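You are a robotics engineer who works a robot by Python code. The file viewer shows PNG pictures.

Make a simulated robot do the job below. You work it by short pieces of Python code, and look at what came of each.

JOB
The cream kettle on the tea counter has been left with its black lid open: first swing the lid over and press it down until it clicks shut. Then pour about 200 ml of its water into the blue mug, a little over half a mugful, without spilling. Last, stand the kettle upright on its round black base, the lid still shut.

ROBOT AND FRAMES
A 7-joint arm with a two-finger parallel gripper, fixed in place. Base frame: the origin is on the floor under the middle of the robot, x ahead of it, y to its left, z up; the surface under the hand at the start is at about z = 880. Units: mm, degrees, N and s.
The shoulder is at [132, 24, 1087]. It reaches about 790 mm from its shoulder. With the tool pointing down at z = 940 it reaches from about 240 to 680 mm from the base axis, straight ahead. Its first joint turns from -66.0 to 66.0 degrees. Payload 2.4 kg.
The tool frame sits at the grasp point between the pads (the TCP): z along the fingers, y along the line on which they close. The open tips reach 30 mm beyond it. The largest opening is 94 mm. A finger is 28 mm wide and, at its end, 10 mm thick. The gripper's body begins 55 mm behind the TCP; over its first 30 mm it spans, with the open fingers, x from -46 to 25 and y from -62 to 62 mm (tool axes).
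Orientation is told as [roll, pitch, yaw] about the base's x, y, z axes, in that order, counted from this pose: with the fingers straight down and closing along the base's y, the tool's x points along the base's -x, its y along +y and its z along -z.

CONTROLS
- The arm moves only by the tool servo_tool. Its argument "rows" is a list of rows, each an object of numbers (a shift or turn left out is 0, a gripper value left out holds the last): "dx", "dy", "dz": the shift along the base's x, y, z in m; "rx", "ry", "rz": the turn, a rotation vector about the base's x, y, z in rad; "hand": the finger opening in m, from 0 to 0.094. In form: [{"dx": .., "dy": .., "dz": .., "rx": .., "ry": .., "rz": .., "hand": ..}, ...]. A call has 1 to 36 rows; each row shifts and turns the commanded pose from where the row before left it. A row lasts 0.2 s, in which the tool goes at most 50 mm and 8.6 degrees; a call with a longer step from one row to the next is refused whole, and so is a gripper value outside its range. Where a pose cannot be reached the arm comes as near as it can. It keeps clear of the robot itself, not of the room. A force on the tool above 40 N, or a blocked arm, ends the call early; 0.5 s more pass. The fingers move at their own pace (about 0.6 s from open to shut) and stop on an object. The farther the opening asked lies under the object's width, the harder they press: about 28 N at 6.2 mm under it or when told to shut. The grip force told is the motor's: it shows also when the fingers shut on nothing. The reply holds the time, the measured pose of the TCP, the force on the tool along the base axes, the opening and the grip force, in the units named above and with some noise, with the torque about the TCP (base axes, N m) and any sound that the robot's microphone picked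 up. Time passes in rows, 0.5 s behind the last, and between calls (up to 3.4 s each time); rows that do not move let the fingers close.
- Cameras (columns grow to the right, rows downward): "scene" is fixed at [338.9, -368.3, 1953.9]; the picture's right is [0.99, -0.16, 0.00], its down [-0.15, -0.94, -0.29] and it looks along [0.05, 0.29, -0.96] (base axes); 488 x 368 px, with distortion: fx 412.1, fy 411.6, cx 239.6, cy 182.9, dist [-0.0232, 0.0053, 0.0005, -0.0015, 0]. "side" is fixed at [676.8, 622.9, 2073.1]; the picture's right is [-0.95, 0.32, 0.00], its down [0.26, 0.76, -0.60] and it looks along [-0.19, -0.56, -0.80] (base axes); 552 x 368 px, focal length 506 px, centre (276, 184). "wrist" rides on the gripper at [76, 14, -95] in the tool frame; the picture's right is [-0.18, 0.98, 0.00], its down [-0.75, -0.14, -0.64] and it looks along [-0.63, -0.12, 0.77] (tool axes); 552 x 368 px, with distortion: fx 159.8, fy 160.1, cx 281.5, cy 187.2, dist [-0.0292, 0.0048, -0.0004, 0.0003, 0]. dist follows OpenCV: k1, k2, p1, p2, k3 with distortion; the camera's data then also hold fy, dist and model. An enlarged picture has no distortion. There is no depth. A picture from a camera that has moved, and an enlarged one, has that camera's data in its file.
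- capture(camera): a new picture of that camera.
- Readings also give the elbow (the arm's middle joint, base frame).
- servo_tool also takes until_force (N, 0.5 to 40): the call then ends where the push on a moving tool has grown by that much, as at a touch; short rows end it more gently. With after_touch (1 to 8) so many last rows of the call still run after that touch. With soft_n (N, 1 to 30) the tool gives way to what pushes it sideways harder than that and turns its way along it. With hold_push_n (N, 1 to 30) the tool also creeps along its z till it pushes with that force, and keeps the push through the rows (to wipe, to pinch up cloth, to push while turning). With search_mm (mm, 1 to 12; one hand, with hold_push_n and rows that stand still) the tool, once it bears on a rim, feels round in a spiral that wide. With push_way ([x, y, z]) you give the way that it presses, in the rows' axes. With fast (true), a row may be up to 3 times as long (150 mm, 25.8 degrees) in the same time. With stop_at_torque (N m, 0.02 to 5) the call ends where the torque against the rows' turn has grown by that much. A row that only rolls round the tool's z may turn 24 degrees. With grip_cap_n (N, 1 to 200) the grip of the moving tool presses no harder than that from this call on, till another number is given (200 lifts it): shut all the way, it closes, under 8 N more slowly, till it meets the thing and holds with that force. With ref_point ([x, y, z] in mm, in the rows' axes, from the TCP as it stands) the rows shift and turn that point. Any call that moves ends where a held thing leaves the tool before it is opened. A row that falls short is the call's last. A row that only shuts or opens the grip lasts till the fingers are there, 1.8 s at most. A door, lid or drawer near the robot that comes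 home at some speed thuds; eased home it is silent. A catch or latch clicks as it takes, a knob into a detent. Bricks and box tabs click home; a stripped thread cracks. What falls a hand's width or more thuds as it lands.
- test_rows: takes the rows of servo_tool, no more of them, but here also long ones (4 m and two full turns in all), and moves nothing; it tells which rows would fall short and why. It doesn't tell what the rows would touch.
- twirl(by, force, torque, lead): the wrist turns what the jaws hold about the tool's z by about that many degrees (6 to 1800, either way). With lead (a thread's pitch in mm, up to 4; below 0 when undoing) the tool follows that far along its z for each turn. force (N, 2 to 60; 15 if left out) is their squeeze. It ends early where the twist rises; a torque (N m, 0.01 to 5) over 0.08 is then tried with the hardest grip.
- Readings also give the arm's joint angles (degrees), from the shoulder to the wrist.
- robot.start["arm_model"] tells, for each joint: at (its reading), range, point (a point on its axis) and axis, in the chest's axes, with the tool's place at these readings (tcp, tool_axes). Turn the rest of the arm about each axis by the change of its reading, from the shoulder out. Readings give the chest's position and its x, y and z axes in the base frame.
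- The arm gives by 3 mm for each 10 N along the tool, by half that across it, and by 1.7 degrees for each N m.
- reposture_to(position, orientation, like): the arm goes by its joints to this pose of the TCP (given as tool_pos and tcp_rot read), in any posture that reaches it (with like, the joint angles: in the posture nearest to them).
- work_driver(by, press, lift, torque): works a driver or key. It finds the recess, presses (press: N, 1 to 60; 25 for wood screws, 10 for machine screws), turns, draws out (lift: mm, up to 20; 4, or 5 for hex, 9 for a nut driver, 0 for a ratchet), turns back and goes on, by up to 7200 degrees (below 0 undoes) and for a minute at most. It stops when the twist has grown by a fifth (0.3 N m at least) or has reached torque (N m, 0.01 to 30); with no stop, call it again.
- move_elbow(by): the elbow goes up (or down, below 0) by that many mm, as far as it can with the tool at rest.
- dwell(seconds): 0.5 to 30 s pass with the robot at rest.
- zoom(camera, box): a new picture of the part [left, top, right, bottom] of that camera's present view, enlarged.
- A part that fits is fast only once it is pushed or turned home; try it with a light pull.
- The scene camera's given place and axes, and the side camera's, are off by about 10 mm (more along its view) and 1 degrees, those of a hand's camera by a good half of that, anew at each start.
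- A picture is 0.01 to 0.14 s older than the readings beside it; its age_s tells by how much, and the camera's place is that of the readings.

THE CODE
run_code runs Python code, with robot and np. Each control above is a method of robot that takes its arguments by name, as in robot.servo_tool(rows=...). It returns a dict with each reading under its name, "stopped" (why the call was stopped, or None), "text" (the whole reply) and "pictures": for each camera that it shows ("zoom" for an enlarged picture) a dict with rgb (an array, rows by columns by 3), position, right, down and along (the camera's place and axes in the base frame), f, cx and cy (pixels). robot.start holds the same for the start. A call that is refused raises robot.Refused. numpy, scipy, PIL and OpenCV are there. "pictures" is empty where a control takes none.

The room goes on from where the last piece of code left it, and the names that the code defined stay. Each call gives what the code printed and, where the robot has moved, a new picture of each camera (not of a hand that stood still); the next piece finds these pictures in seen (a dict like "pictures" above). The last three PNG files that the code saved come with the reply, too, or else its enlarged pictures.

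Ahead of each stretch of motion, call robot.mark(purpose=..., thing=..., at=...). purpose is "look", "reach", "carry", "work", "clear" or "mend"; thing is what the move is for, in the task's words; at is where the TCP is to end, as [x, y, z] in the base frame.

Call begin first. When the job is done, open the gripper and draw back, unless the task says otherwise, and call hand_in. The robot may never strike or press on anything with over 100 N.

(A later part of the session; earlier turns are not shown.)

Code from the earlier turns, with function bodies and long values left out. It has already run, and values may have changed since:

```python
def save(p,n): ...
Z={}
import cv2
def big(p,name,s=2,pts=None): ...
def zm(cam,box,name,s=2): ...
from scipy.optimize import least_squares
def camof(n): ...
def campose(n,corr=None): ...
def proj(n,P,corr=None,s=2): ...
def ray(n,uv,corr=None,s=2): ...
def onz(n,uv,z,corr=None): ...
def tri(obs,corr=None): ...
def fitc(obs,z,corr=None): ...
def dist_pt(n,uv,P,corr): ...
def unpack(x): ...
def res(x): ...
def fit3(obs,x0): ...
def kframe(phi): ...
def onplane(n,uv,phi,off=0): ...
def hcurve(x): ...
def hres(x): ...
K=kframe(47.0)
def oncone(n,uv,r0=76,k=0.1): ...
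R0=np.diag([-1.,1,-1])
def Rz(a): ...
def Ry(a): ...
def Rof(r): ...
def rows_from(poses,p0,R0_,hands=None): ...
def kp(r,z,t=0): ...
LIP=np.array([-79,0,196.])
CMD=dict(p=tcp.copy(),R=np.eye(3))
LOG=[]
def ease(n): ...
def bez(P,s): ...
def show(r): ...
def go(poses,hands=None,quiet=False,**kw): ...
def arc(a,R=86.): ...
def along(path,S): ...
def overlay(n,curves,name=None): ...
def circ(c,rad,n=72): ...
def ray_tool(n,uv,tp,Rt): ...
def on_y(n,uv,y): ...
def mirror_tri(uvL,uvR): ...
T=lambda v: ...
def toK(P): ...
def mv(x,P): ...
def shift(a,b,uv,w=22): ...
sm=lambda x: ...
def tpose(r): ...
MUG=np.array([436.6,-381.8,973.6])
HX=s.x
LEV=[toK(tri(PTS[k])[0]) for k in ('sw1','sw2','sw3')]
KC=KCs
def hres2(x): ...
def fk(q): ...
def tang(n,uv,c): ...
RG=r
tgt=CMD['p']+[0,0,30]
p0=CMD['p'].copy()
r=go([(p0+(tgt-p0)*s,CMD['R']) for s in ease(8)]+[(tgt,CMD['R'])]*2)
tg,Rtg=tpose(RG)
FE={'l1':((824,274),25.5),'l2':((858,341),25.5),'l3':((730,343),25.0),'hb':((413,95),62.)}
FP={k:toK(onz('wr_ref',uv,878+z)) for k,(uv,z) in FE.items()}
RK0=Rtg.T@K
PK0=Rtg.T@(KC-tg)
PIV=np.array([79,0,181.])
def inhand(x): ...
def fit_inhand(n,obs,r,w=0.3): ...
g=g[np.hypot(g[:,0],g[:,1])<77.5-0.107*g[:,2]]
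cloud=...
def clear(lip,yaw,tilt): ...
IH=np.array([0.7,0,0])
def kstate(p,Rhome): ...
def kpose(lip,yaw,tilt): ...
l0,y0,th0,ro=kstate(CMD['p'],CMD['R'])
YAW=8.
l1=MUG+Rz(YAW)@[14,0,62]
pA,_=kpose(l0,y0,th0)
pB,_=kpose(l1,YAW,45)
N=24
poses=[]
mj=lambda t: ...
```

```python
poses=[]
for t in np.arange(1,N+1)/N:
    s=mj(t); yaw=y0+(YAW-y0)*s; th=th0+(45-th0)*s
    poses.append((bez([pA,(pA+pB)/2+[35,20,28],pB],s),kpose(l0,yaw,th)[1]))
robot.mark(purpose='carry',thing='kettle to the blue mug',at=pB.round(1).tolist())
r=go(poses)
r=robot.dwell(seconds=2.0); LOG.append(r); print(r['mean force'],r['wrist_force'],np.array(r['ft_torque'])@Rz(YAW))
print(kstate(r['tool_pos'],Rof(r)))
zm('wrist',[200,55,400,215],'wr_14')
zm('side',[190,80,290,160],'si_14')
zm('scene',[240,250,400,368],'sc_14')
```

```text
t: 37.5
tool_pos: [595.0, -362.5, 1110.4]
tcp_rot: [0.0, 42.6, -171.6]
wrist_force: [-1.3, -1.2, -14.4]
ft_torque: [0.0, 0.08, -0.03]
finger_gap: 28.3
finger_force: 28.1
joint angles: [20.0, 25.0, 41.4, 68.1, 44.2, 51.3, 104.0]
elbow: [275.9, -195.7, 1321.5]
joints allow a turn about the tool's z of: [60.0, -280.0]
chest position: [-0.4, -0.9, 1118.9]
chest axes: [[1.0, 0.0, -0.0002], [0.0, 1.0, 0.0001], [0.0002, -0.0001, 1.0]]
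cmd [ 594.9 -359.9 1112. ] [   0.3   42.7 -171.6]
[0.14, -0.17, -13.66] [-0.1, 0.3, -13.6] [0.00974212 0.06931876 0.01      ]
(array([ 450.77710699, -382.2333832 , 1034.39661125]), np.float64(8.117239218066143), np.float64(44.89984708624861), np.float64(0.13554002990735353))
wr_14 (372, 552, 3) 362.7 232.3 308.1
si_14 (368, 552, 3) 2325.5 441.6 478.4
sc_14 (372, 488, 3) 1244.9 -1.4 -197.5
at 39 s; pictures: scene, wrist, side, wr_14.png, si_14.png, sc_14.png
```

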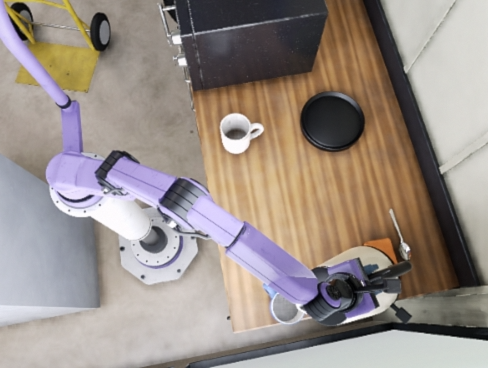

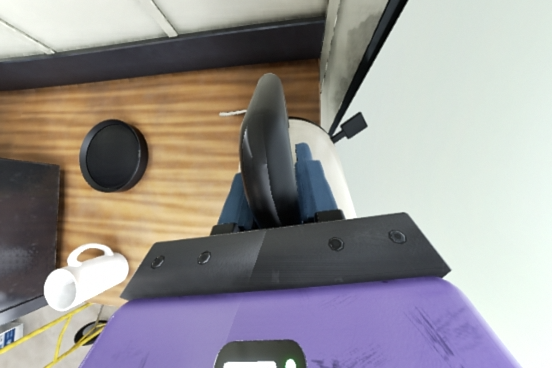

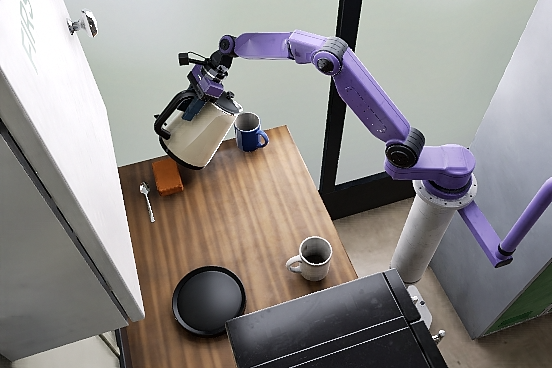

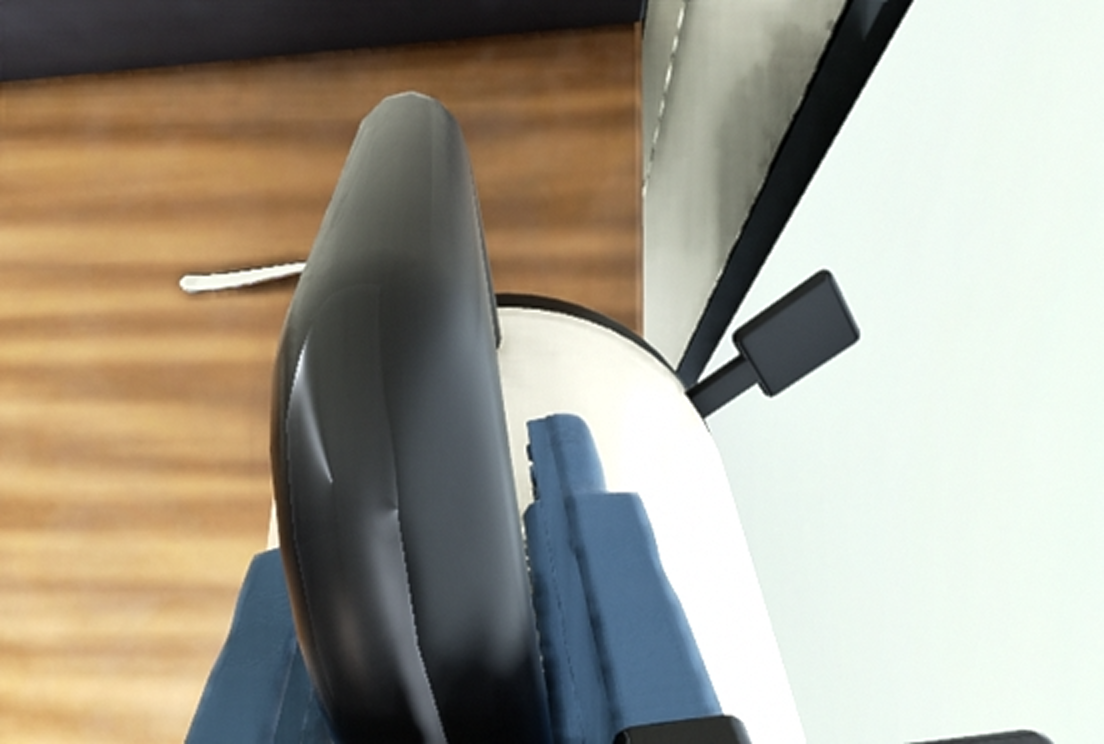

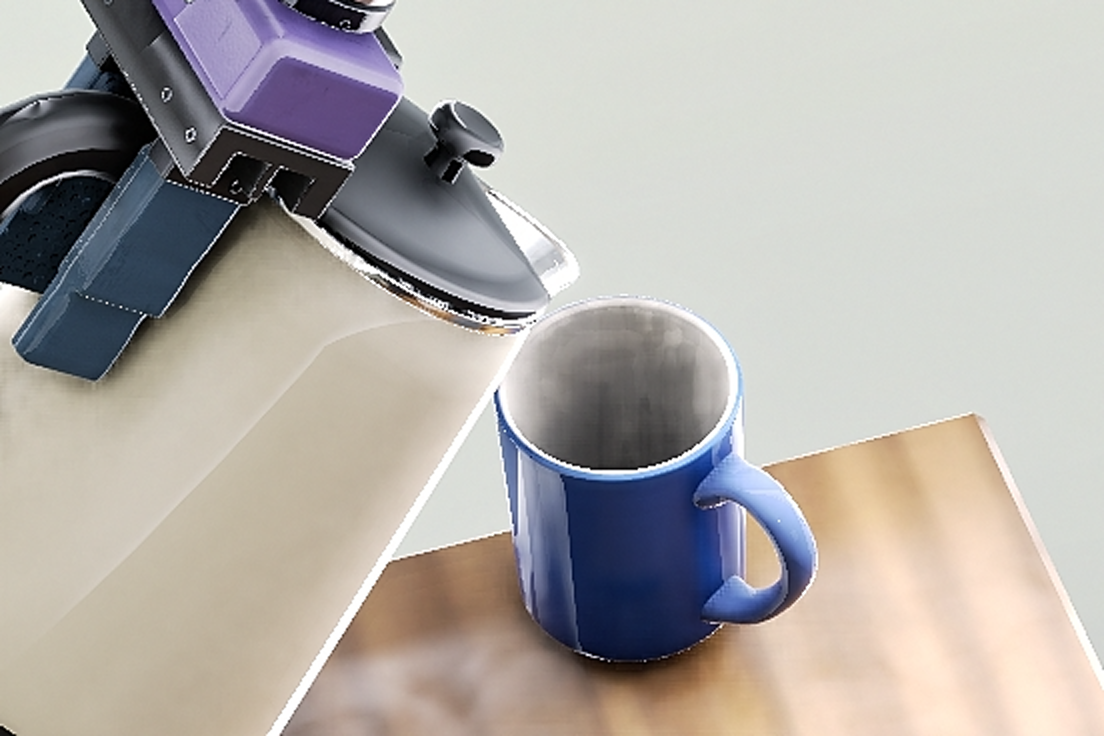

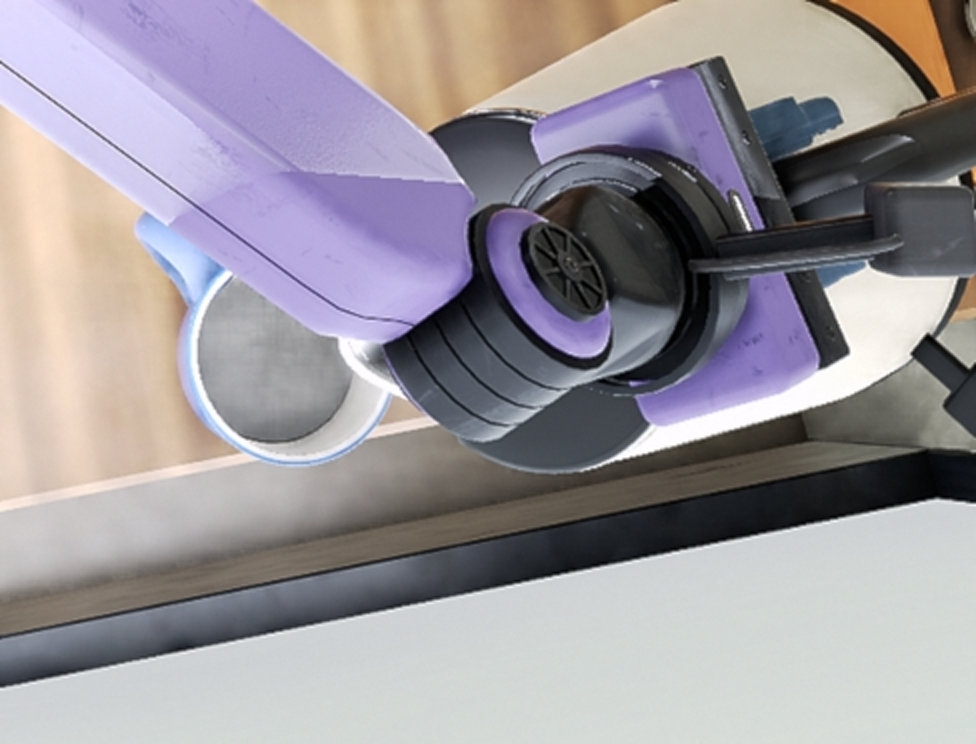

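```python
W0=13.66
print('lip',tri([('si_14',(579,268)),('sc_14',(340,352))]))
IH=np.array([0.4,0,0])
def lipat(th):
    h=np.interp(th,[45,50,55,58,62,66,72],[62,48,33,25,18,15,13]); d=np.interp(th,[45,58],[14,11])
    return MUG+Rz(YAW)@[d,0,h]+OFF*np.interp(th,[45,55],[0,1])
OFF=np.array([0,1.5,1.0])
TH=[45.]
def tilt_to(th,n,still=3,lin=False):
    a=TH[0]; S=np.arange(1,n+1)/n if lin else ease(n)
    P=[kpose(lipat(a+(th-a)*s),YAW,a+(th-a)*s) for s in S]
    r=go(P+[P[-1]]*still,quiet=True); TH[0]=th
    l,y,t_,ro=kstate(r['tool_pos'],Rof(r))
    print('t',r['t'],'stop',r['stopped'],r.get('heard'),'tilt',round(t_,1),'lip',((l-MUG)@Rz(YAW)).round(1),'F',r.get('mean force'),r['wrist_force'],'T',(np.array(r['ft_torque'])@Rz(YAW)).round(2),'gap',r['finger_gap'])
    return r
robot.mark(purpose='work',thing='pour water into the blue mug',at=kpose(lipat(70),YAW,70)[0].round(1).tolist())
r=tilt_to(58,10,still=2)
zm('wrist',[200,55,400,215],'wr_15')
zm('side',[200,95,290,155],'si_15')
zm('scene',[240,265,340,345],'sc_15')
```

```text
lip (array([ 446.70614398, -383.42121253, 1028.10258595]), array([ 0.9692181 , -0.34850854,  0.12271848, -0.9692181 ,  0.34850854,
       -0.12271848]))
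t 42.0 stop None None tilt 58.4 lip [12.9  1.7 22.3] F [0.01, -0.29, -13.57] [0.3, 0.6, -13.4] T [0.03 0.3  0.01] gap 28.3
wr_15 (372, 552, 3) 362.7 232.3 308.1
si_15 (368, 552, 3) 3100.6 466.1 545.9
sc_15 (372, 488, 3) 1899.1 10.1 -379.1
at 42 s; pictures: scene, wrist, side, wr_15.png, si_15.png, sc_15.png
```

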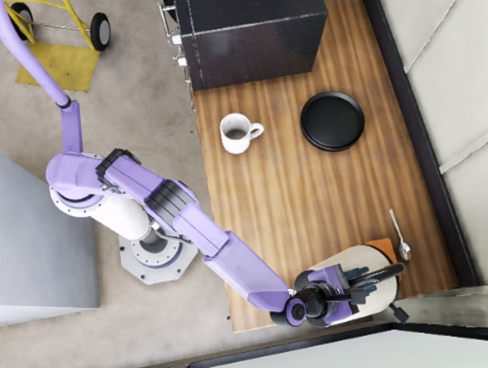

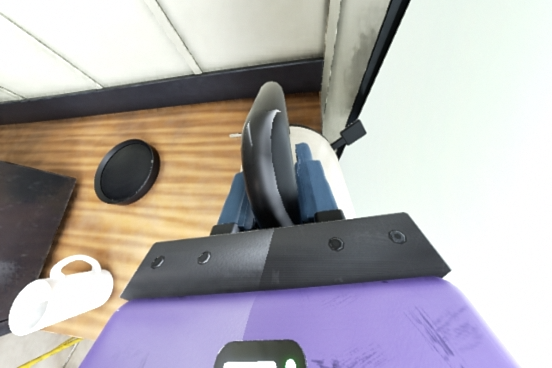

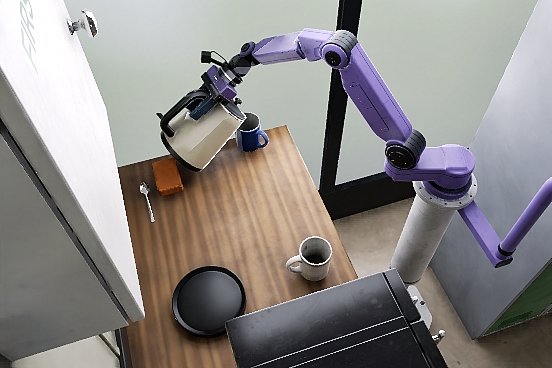

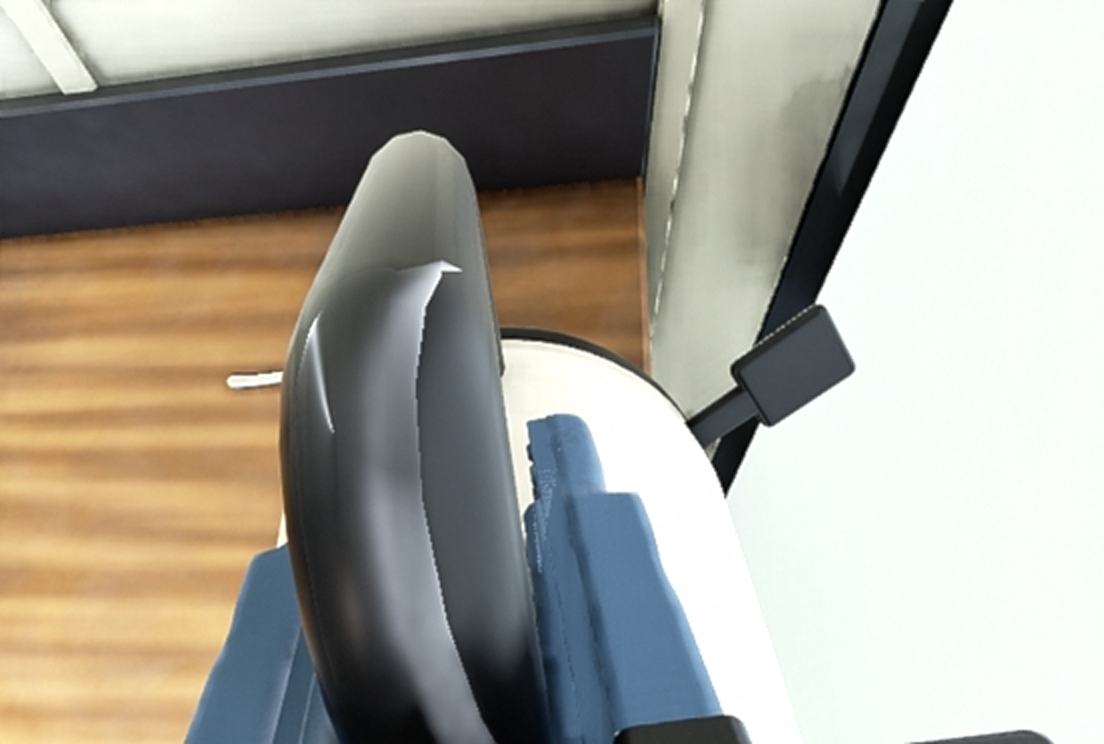

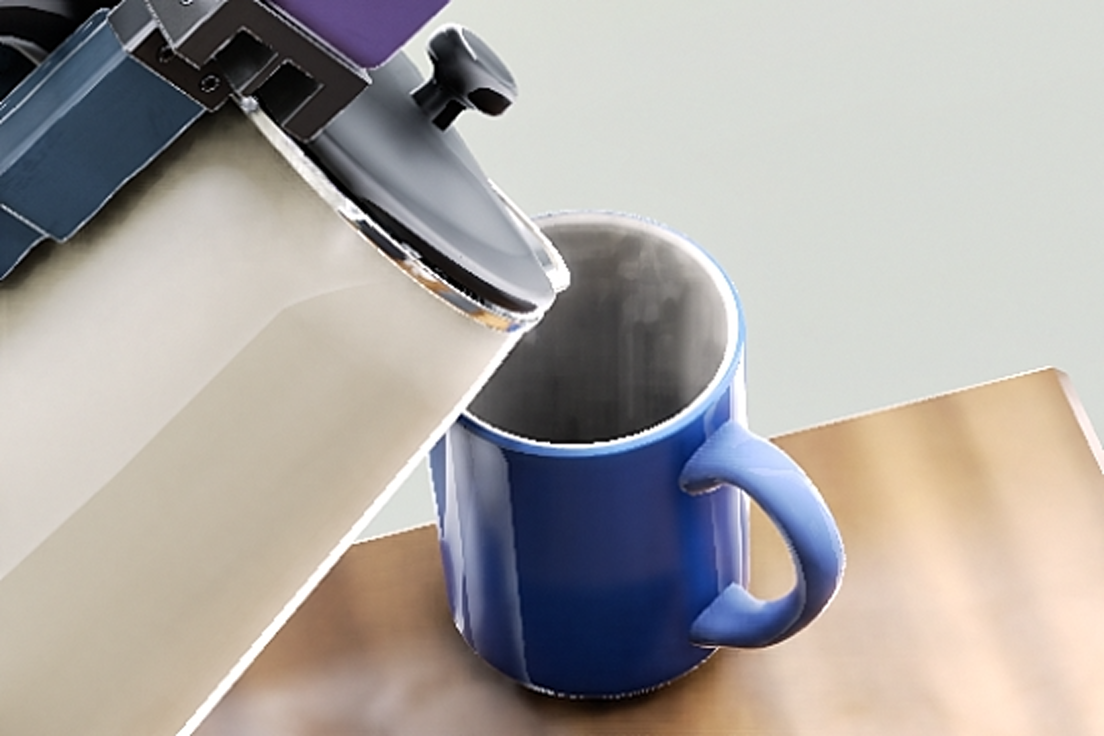

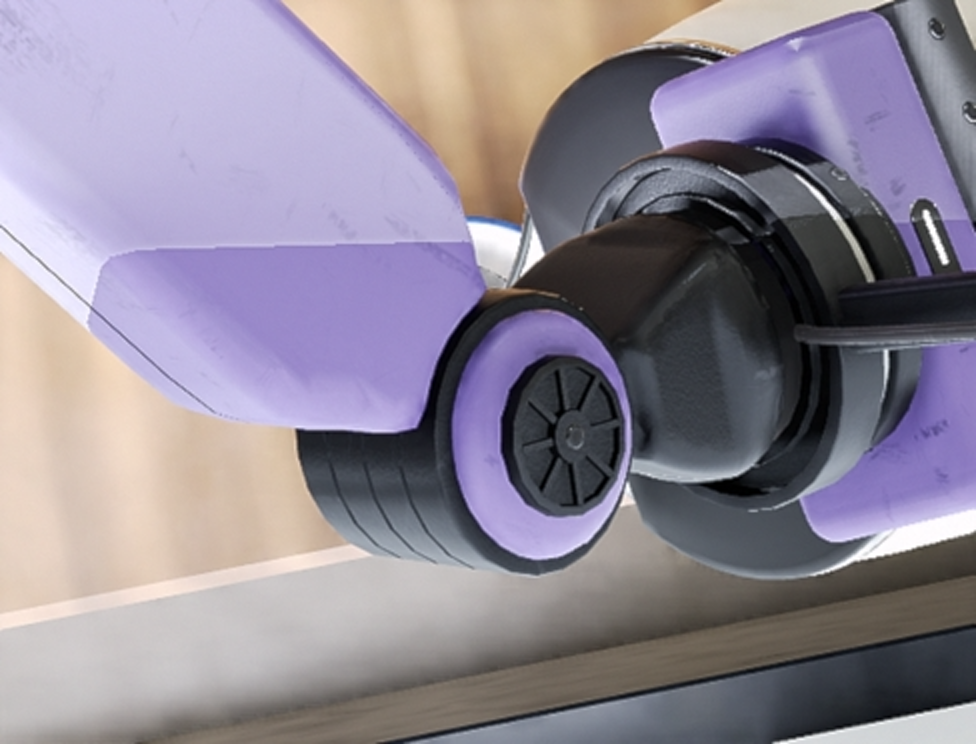

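```python
HC3=np.array([[a,0,b] for a,b in hcurve(HX)])
def kworld(x,r):
    tp,Rt=tpose(r); Rk,Pk=inhand(x); return (lambda P: tp+(Pk+np.atleast_2d(P)@Rk.T)@Rt.T)
def tube_d(n,uv,W):
    o,d=ray(n,uv); v=W(HC3)-o; return np.linalg.norm(v-np.outer(v@d,d),axis=1).min()
def left_edge(n,y,lo,hi):
    g=cv2.resize(Z[n]['rgb'],None,fx=2,fy=2,interpolation=cv2.INTER_CUBIC).astype(float)[y-1:y+2,:,0].mean(0)
    d=-np.diff(g); i=lo+np.argmax(d[lo:hi]); w=np.maximum(d[i-2:i+3],0); return (float((w@np.arange(i-2,i+3))/w.sum()+1),y+.5)
YS=(340,380,420,460)
ref_d=[tube_d('wr_ref',left_edge('wr_ref',y,255,310),kworld([0,0,0],RG)) for y in YS]; print(np.round(ref_d,1))
def fit_inhand(n,obs,r):
    E=[left_edge(n,y,255,315) for y in YS]
    def f(x):
        W=kworld(x,r)
        return np.r_[np.concatenate([proj(n,W(FP[k]))[0]-uv for k,uv in obs.items()]),[8*(tube_d(n,e,W)-d0) for e,d0 in zip(E,ref_d)],0.3*x[1:]]
    s=least_squares(f,[0,0,0],diff_step=None,x_scale=1); return s.x.round(2),np.abs(s.fun).max().round(1)
print(fit_inhand('wr_13',{'l1':(827,266),'l2':(861,333),'l3':(733,335),'hb':(411,89)},LOG[-4]))
x14=fit_inhand('wr_14',{'l1':(827,269),'l2':(861,336),'l3':(733,338),'hb':(411,91)},LOG[-2]); print(x14)
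x15=fit_inhand('wr_15',{'l1':(821,305),'l2':(857,371),'l3':(730,370),'hb':(419,131)},LOG[-1]); print(x15)
def kcurves(W): return [W(circ([0,0,195],59.5)),W(circ([-13,0,222],11,16)),W([LIP]),W(circ([0,0,4],79.2))]
overlay('si_14',kcurves(kworld(x14[0],LOG[-2])),'a'); overlay('si_15',kcurves(kworld(x15[0],LOG[-1])),'b')
zm('side',[205,75,250,115],'si_16')
```

```text
[11.8 12.  11.6 11.6]
(array([-1.97,  3.83, -4.2 ]), np.float64(11.0))
(array([-2.45,  2.81, -2.06]), np.float64(10.4))
(array([-3.29, -2.27,  0.3 ]), np.float64(2.0))
si_16 (368, 552, 3) 4650.9 722.2 1002.8
at 42 s; pictures: a.png, b.png, si_16.png
```

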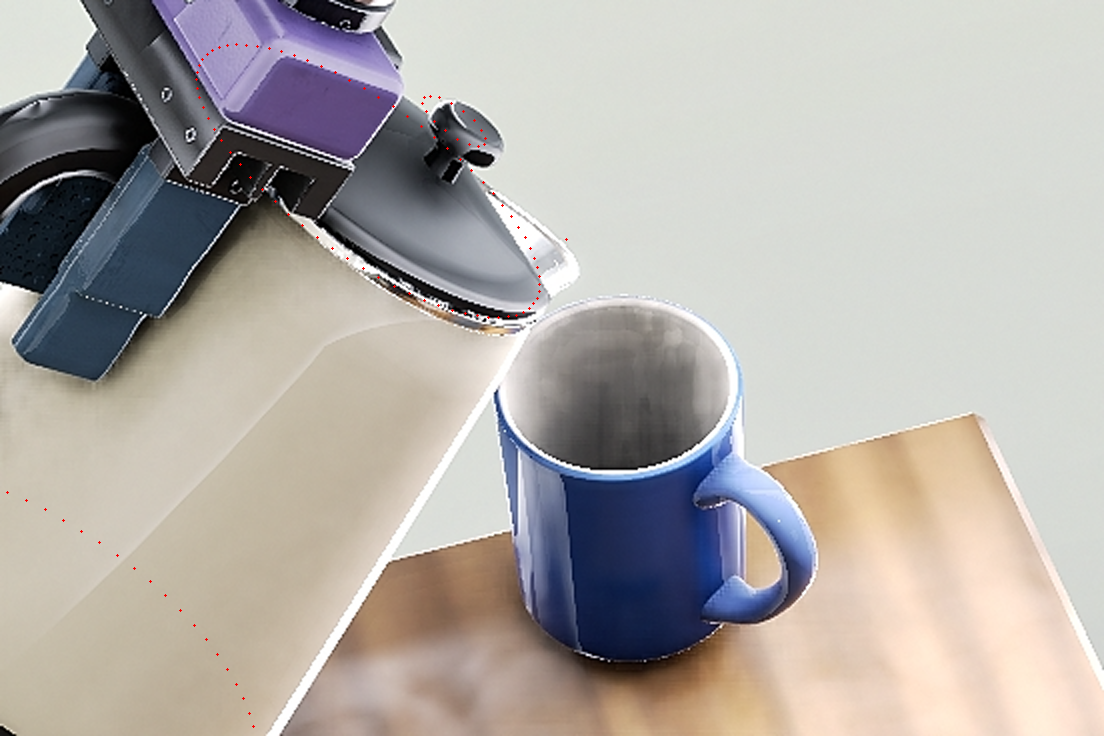

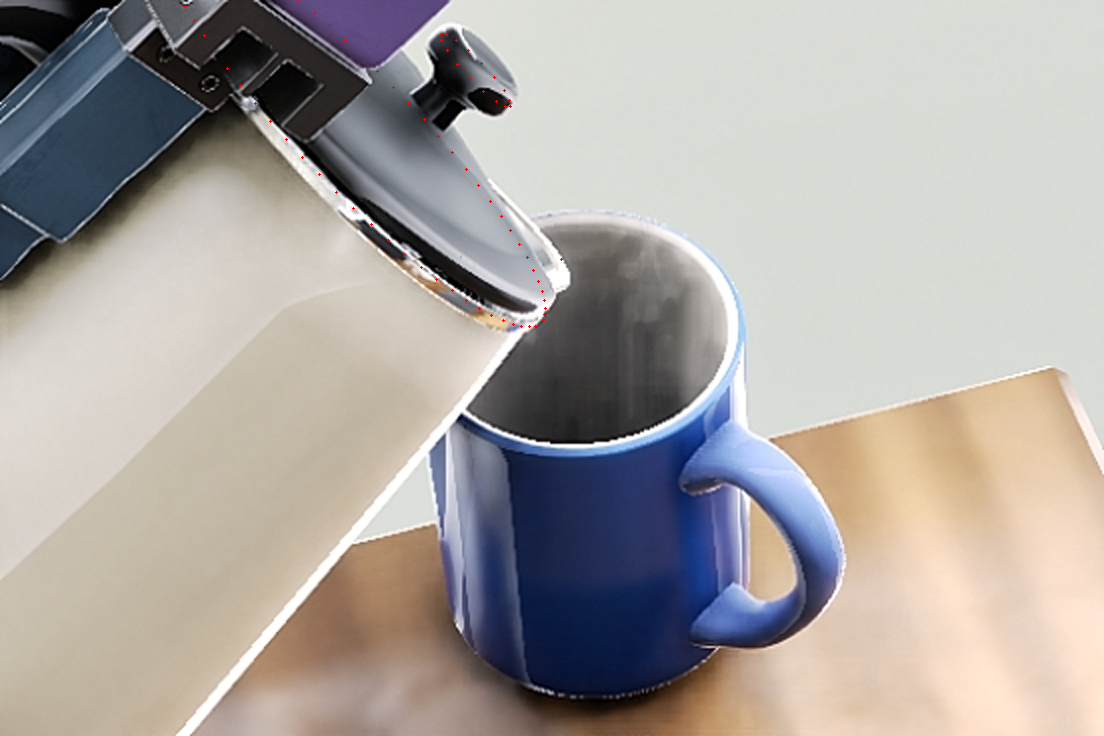

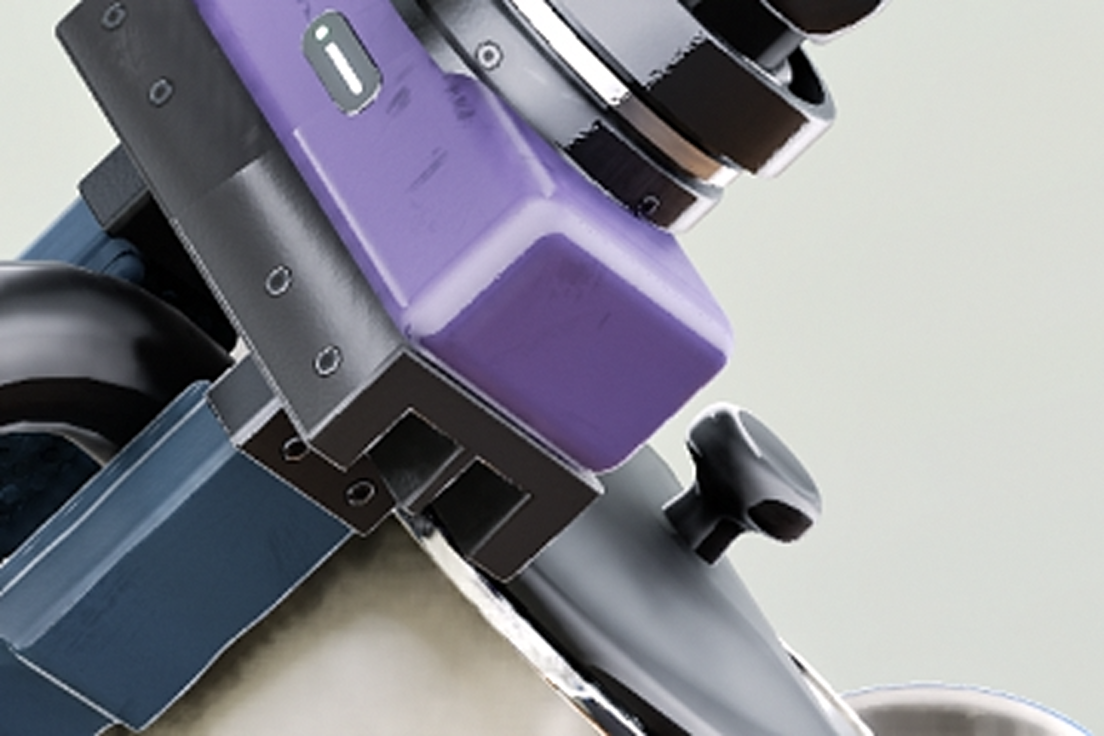

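```python
IH=x15[0].copy()
def tilt_to(th,n,still=3,lin=False):
    la,ya,a,_=kstate(CMD['p'],CMD['R']); e=la-lipat(a); S=np.arange(1,n+1)/n if lin else ease(n)
    P=[kpose(lipat(a+(th-a)*s)+e*(1-s),YAW,a+(th-a)*s) for s in S]
    r=go(P+[P[-1]]*still,quiet=True); report(r); return r
def report(r):
    l,y,t_,ro=kstate(r['tool_pos'],Rof(r))
    print('t',r['t'],'stop',r['stopped'],r.get('heard'),'tilt',round(t_,1),'lip',((l-MUG)@Rz(YAW)).round(1),'F',r.get('mean force'),r['wrist_force'],'T',(np.array(r['ft_torque'])@Rz(YAW)).round(2),'gap',r['finger_gap'])
report(LOG[-1])
def lipat(th):
    h=np.interp(th,[45,50,55,58,62,66,72],[62,48,33,26,21,18,16]); d=np.interp(th,[45,58],[14,14])
    return MUG+Rz(YAW)@[d,0,h]+[0,1,1.5]
r=tilt_to(61,7,still=2)
zm('wrist',[200,55,400,215],'wr_17')
zm('side',[200,95,290,155],'si_17')
```

```text
t 42.0 stop None None tilt 54.7 lip [ 3.5  1.6 26.9] F [0.01, -0.29, -13.57] [0.3, 0.6, -13.4] T [0.03 0.3  0.01] gap 28.3
t 44.5 stop None None tilt 61.1 lip [14.5  1.8 22.1] F [-0.3, -0.08, -14.04] [-0.4, -0.1, -13.2] T [-0.01  0.41 -0.01] gap 28.3
wr_17 (372, 552, 3) 362.7 232.3 308.1
si_17 (368, 552, 3) 3100.6 466.1 545.9
at 45 s; pictures: scene, wrist, side, wr_17.png, si_17.png
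```

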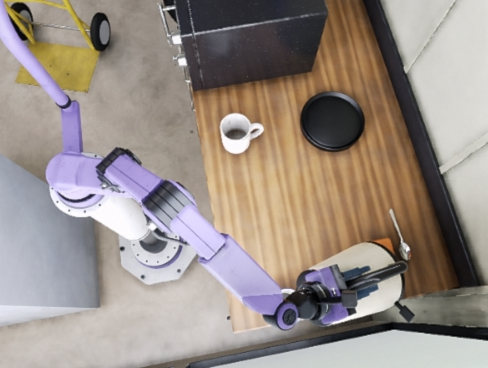

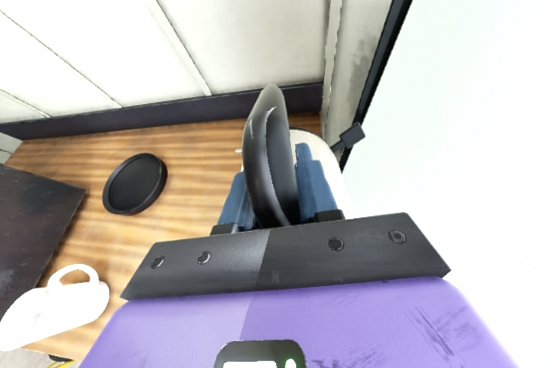

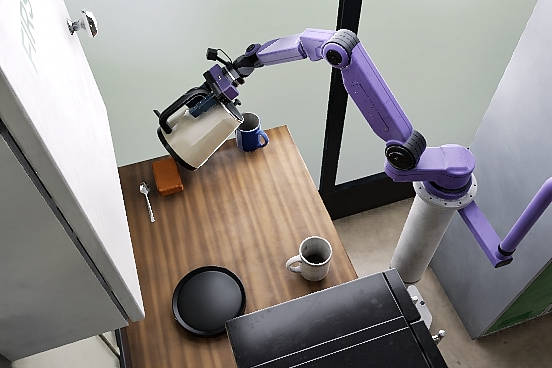

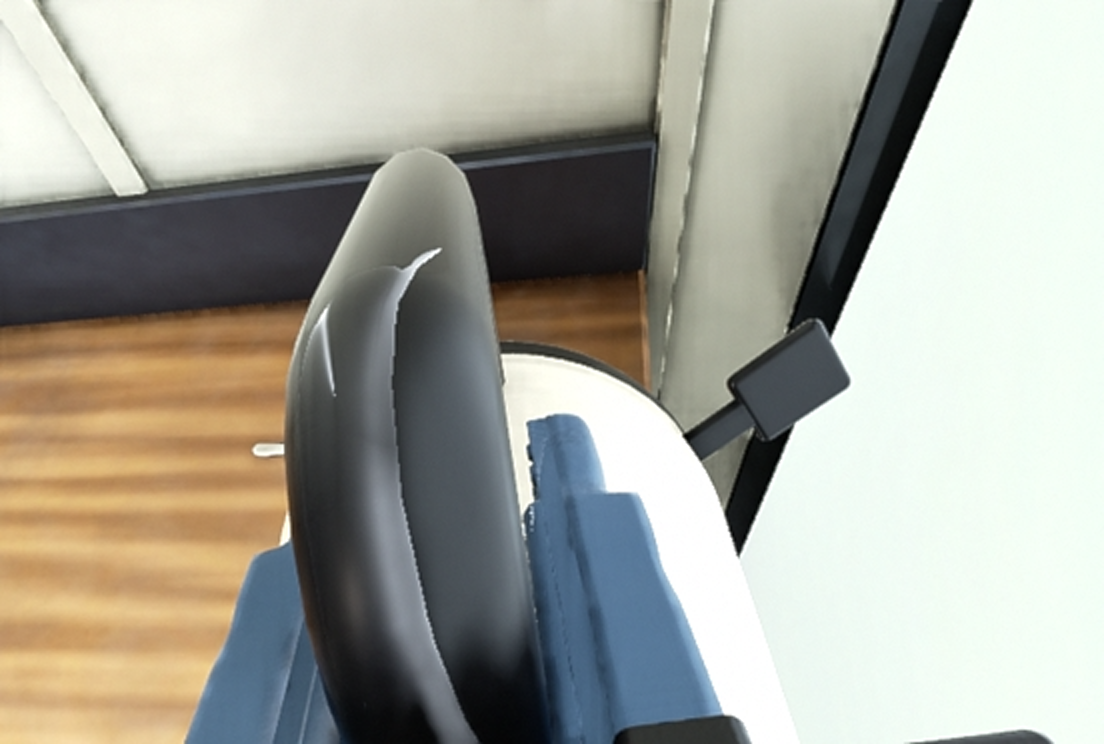

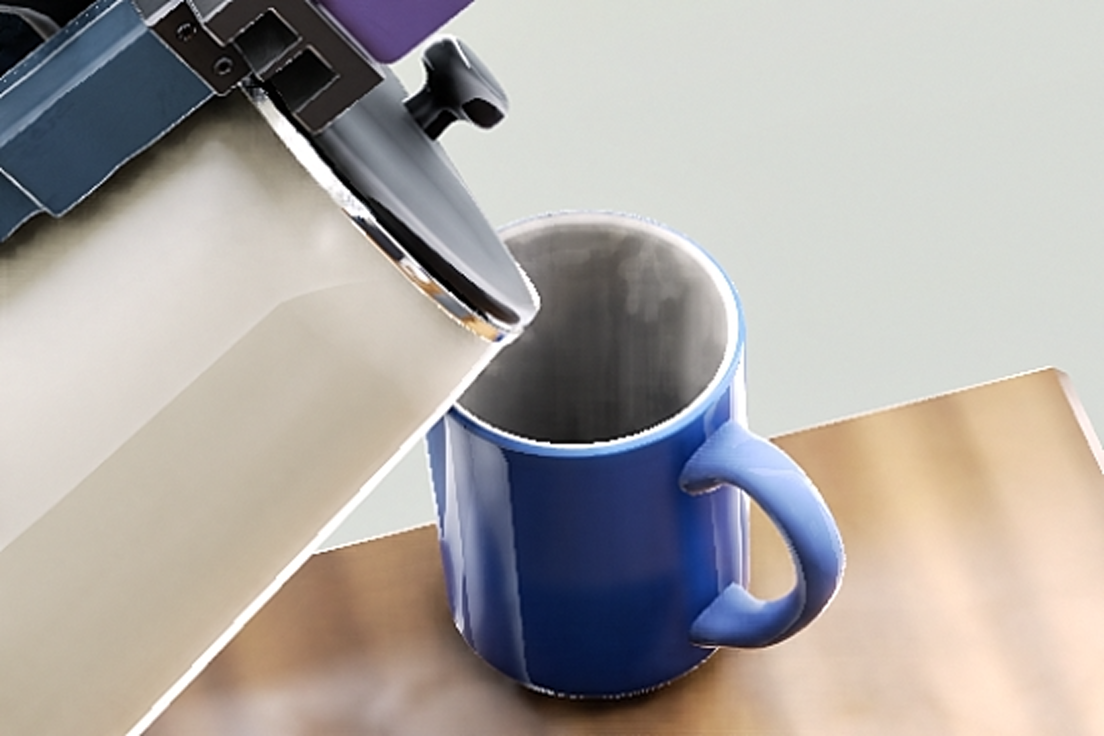

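```python
O17={'l1':(816,318),'l2':(851,383),'l3':(727,384),'hb':(421,148)}
x17=fit_inhand('wr_17',O17,LOG[-1]); print(x17); IH=x17[0].copy(); report(LOG[-1])
def gray2(n): return cv2.cvtColor(cv2.resize(Z[n]['rgb'],None,fx=2,fy=2,interpolation=cv2.INTER_CUBIC),cv2.COLOR_RGB2GRAY)
TPL=gray2('wr_17')[350:425,800:875]
def track(n):
    m=cv2.matchTemplate(gray2(n)[230:560,720:930],TPL,cv2.TM_CCOEFF_NORMED); _,q,_,l=cv2.minMaxLoc(m); return (l[0]+720-800,l[1]+230-350),round(q,2)
print(track('wr_15'),track('wr_14'))
r=tilt_to(65,7,still=5)
zm('wrist',[200,55,400,215],'wr_18'); print(track('wr_18'))
zm('side',[200,95,290,155],'si_18')
```

```text
(array([-3.47, -4.79,  0.11]), np.float64(2.2))
t 44.5 stop None None tilt 60.9 lip [13.1  1.8 20. ] F [-0.3, -0.08, -14.04] [-0.4, -0.1, -13.2] T [-0.01  0.41 -0.01] gap 28.3
((5, -14), 1.0) ((10, -47), 1.0)
t 47.8 stop None None tilt 65.0 lip [14.8  1.2 18.6] F [0.0, -0.14, -13.87] [0.5, -0.2, -12.5] T [-0.02  0.46 -0.03] gap 28.3
wr_18 (372, 552, 3) 362.7 232.3 308.1
((-3, 14), 0.97)
si_18 (368, 552, 3) 3100.6 466.1 545.9
at 48 s; pictures: scene, wrist, side, wr_18.png, si_18.png
```

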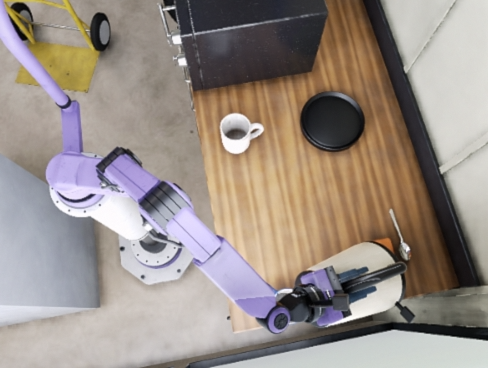

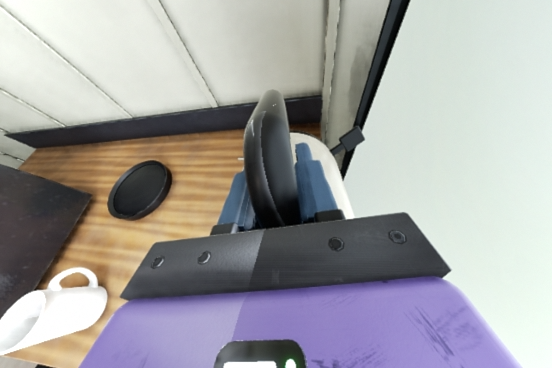

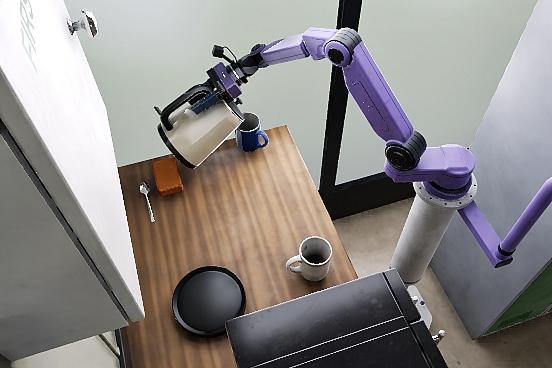

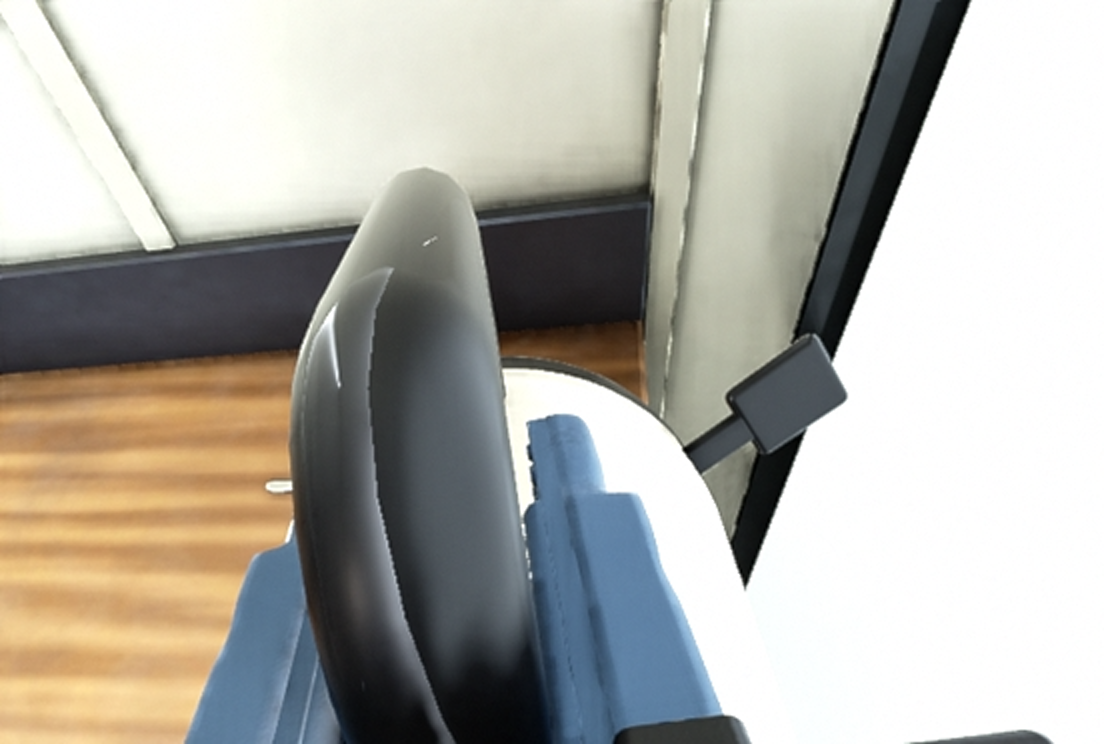

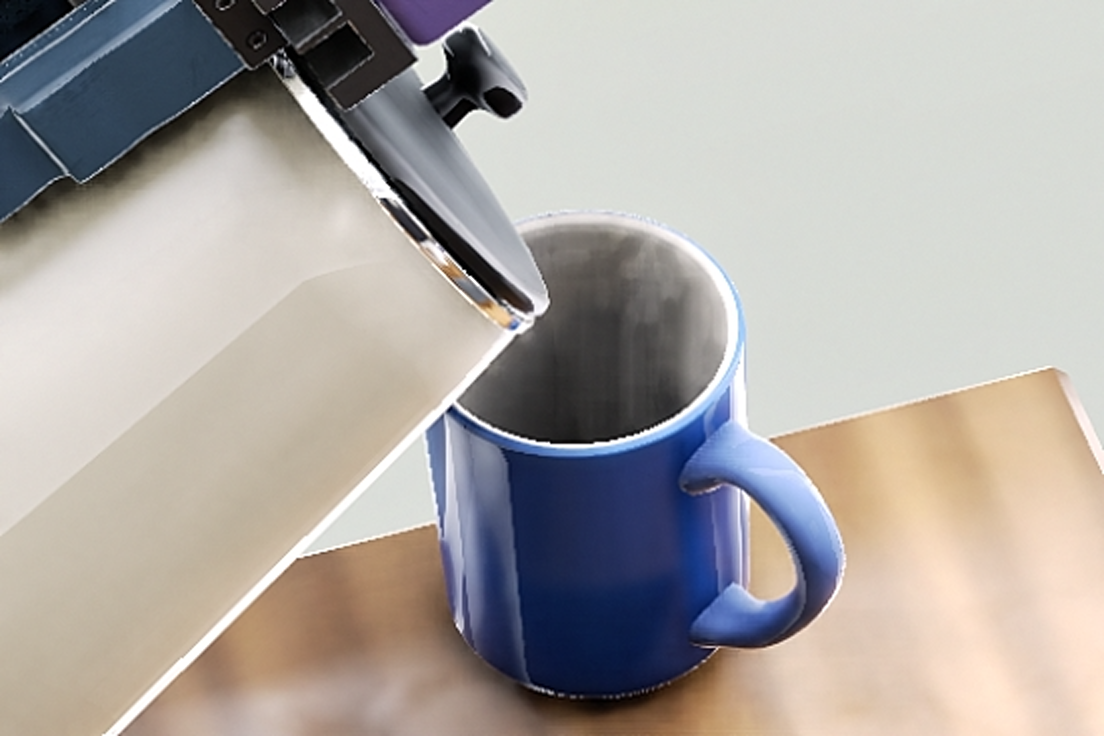

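```python
O18={'l1':(812,333),'l2':(848,397),'l3':(725,399),'hb':(423,167)}
x18=fit_inhand('wr_18',O18,LOG[-1]); print(x18)
IH=x18[0].copy(); report(LOG[-1])
overlay('si_17',kcurves(kworld(x17[0],LOG[-2])),'a'); overlay('si_18',kcurves(kworld(x18[0],LOG[-1])),'b')
zm('wrist',[200,55,400,215],'wr_19'); print(track('wr_19'))
zm('side',[195,70,265,125],'si_19')
import os; os.remove('wr_19.png')
```

```text
(array([-6.96, -2.23, -3.71]), np.float64(7.1))
t 47.8 stop None None tilt 61.5 lip [11.1  1.1 24.8] F [0.0, -0.14, -13.87] [0.5, -0.2, -12.5] T [-0.02  0.46 -0.03] gap 28.3
wr_19 (372, 552, 3) 362.7 232.3 308.1
((-3, 14), 0.97)
si_19 (368, 552, 3) 3382.5 583.8 762.8
at 48 s; pictures: a.png, b.png, si_19.png
```

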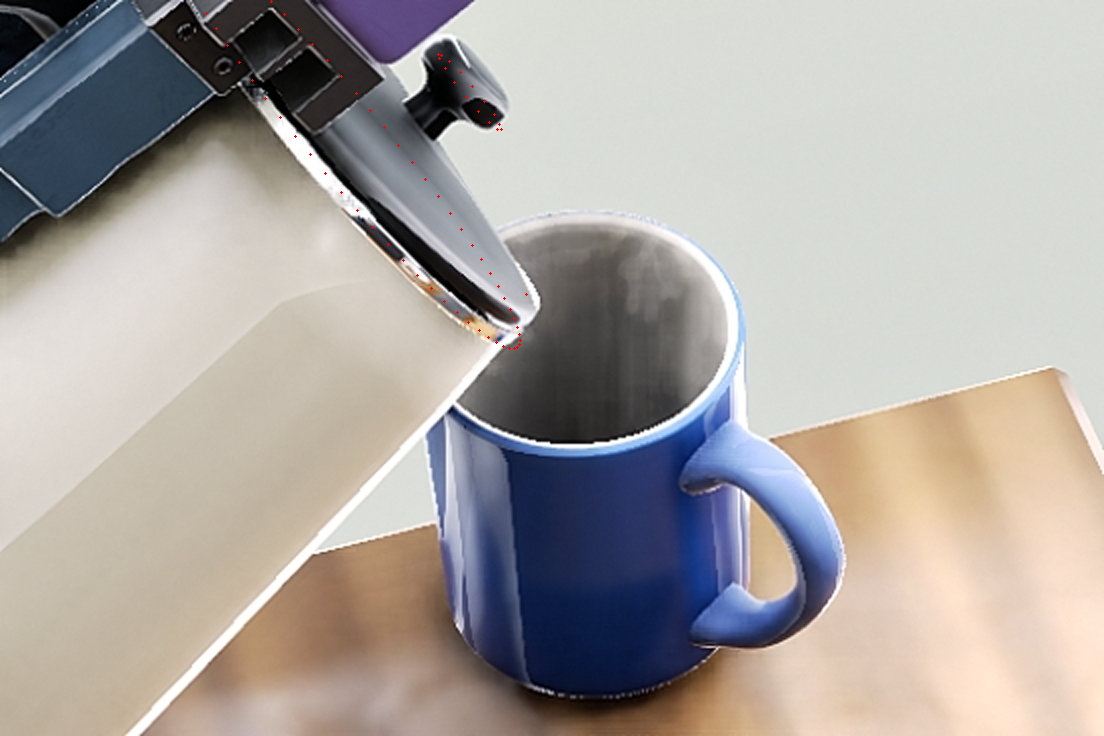

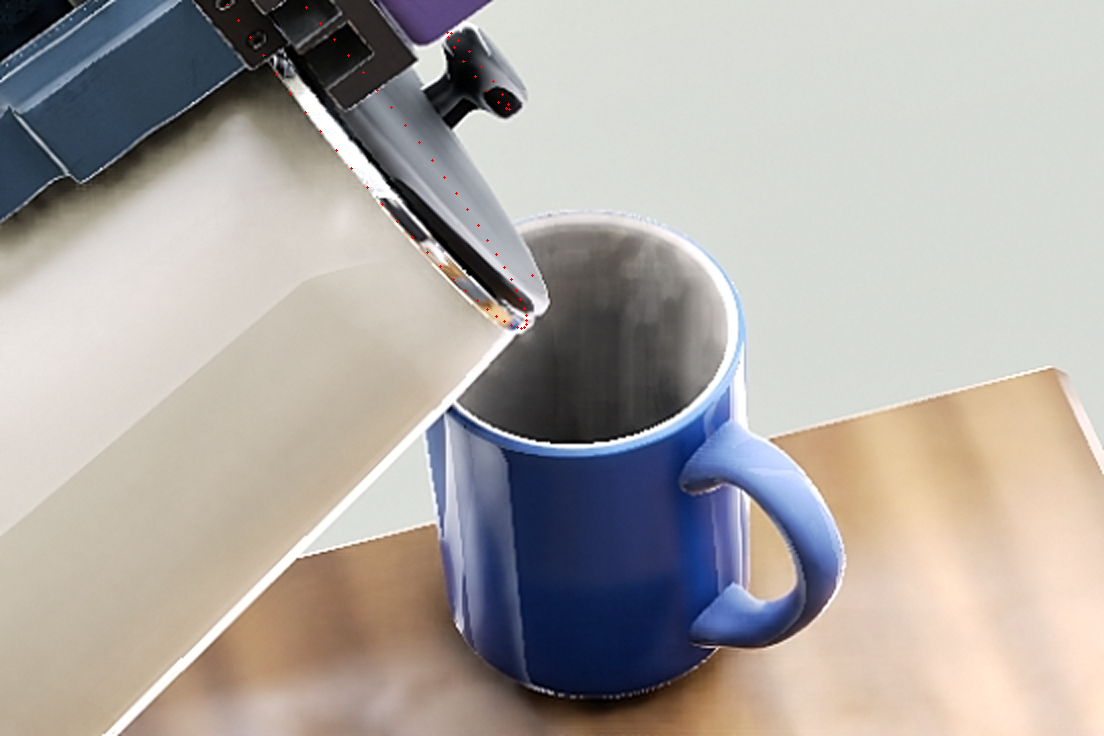

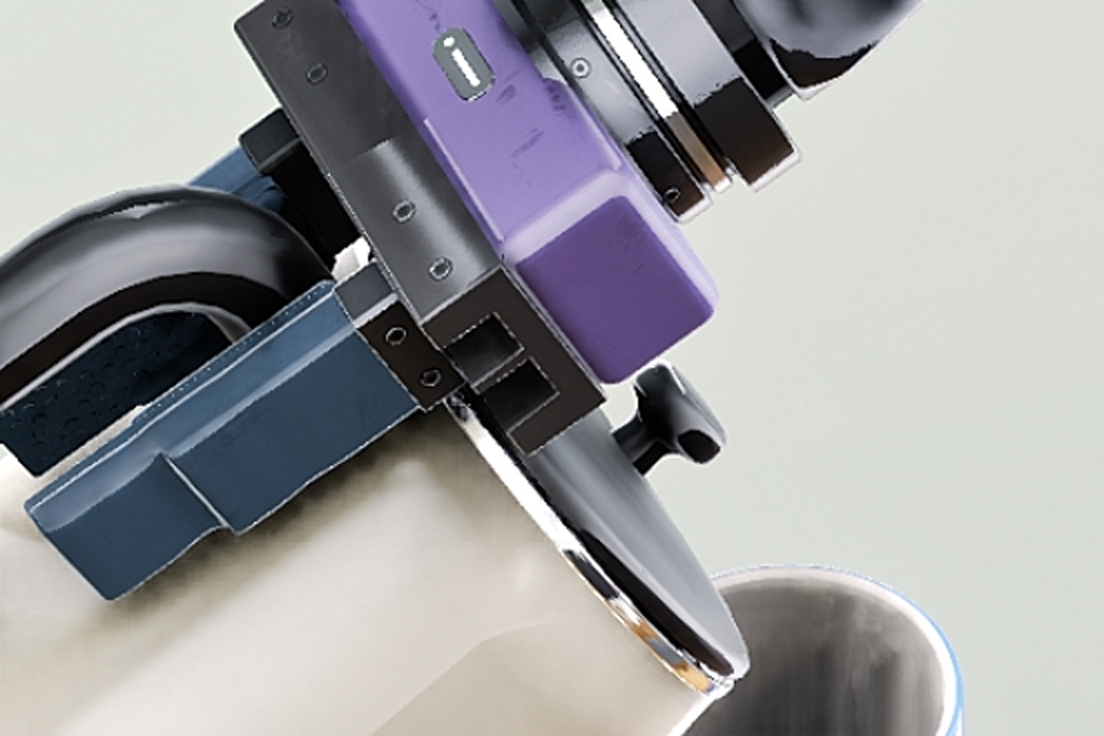

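```python
def knob_c(n,uv):
    g=gray2(n).astype(float); u,v=uv; sub=g[v-70:v+70,u-20:u+60]; yy,xx=np.nonzero(sub<120); return xx,yy
KN=np.array([-13,0,218.5])
def body_sil(n,uv,W):
    o,d=ray(n,uv); zs=np.linspace(10,190,91); v=W(np.c_[0*zs,0*zs,zs])-o; return (np.linalg.norm(v-np.outer(v@d,d),axis=1)-(80.7-0.107*zs)*0.9943).min()
def sil_pts(n,ys):
    im=cv2.resize(Z[n]['rgb'],None,fx=2,fy=2,interpolation=cv2.INTER_CUBIC).astype(float)[:,:,2]; out=[]
    for y in ys:
        d=-np.diff(im[y]); i=40+np.argmax(d[40:400]); w=np.maximum(d[i-2:i+3],0); out.append((float(w@np.arange(i-2,i+3)/w.sum()+1),y+.5))
    return out
def fit_joint(n,obs,sn,knob,r,ys=(420,460),x0=(-3,-2,0)):
    E=[(left_edge(n,y,255,325),ref_d[YS.index(y)]) for y in ys]; SP=sil_pts(sn,(620,660,700,730))
    def f(x):
        W=kworld(x,r)
        return np.r_[np.concatenate([proj(n,W(FP[k]))[0]-uv for k,uv in obs.items()]),[5*(tube_d(n,e,W)-d0) for e,d0 in E],(proj(sn,W(KN))[0]-knob)/3,[body_sil(sn,uv,W) for uv in SP]]
    s=least_squares(f,x0); return s.x.round(2),s.fun.round(1)
print(fit_joint('wr_15',{'l1':(821,305),'l2':(857,371),'l3':(730,370),'hb':(419,131)},'si_15',(472,69),LOG[-3]))
print(fit_joint('wr_17',O17,'si_17',(466,81),LOG[-2]))
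x18=fit_joint('wr_18',O18,'si_18',(486,71),LOG[-1]); print(x18)
IH=x18[0].copy(); report(LOG[-1]); print(clear(*kstate(LOG[-1]['tool_pos'],Rof(LOG[-1]))[:3]))
```

```text
(array([-3.5 , -1.73,  0.43]), array([ 1.1,  0.3,  0.3, -0.2,  0.8,  2.5,  1.1, -1.8, -0.1, -0.4, -2.4,
        3.2, -1. , -1. , -1.1, -1.1]))
(array([-3.89, -3.69,  0.56]), array([ 0.3,  0.8,  0.5, -0.1, -0.6,  0.5, -2.4,  1.1, -2. , -3.2, -2.4,
        4.9, -0.4, -0.2, -0.2, -0. ]))
(array([-7.33, -1.34, -3.68]), array([ 2.7,  1.8,  3. ,  0.8,  3.2,  0.1,  7. , -2.7,  1. ,  1.4, -6.4,
        1.8, -0.1, -0.2, -0.4, -0.6]))
t 47.8 stop None None tilt 61.2 lip [10.5  1.1 26.2] F [0.0, -0.14, -13.87] [0.5, -0.2, -12.5] T [-0.02  0.46 -0.03] gap 28.3
{'table': 27, 'mug': 22, 'mh': 48, 'white': 339, 'box': 34, 'wall': 59, 'mw': 522}
at 48 s; pictures: none, as the robot has not moved
```

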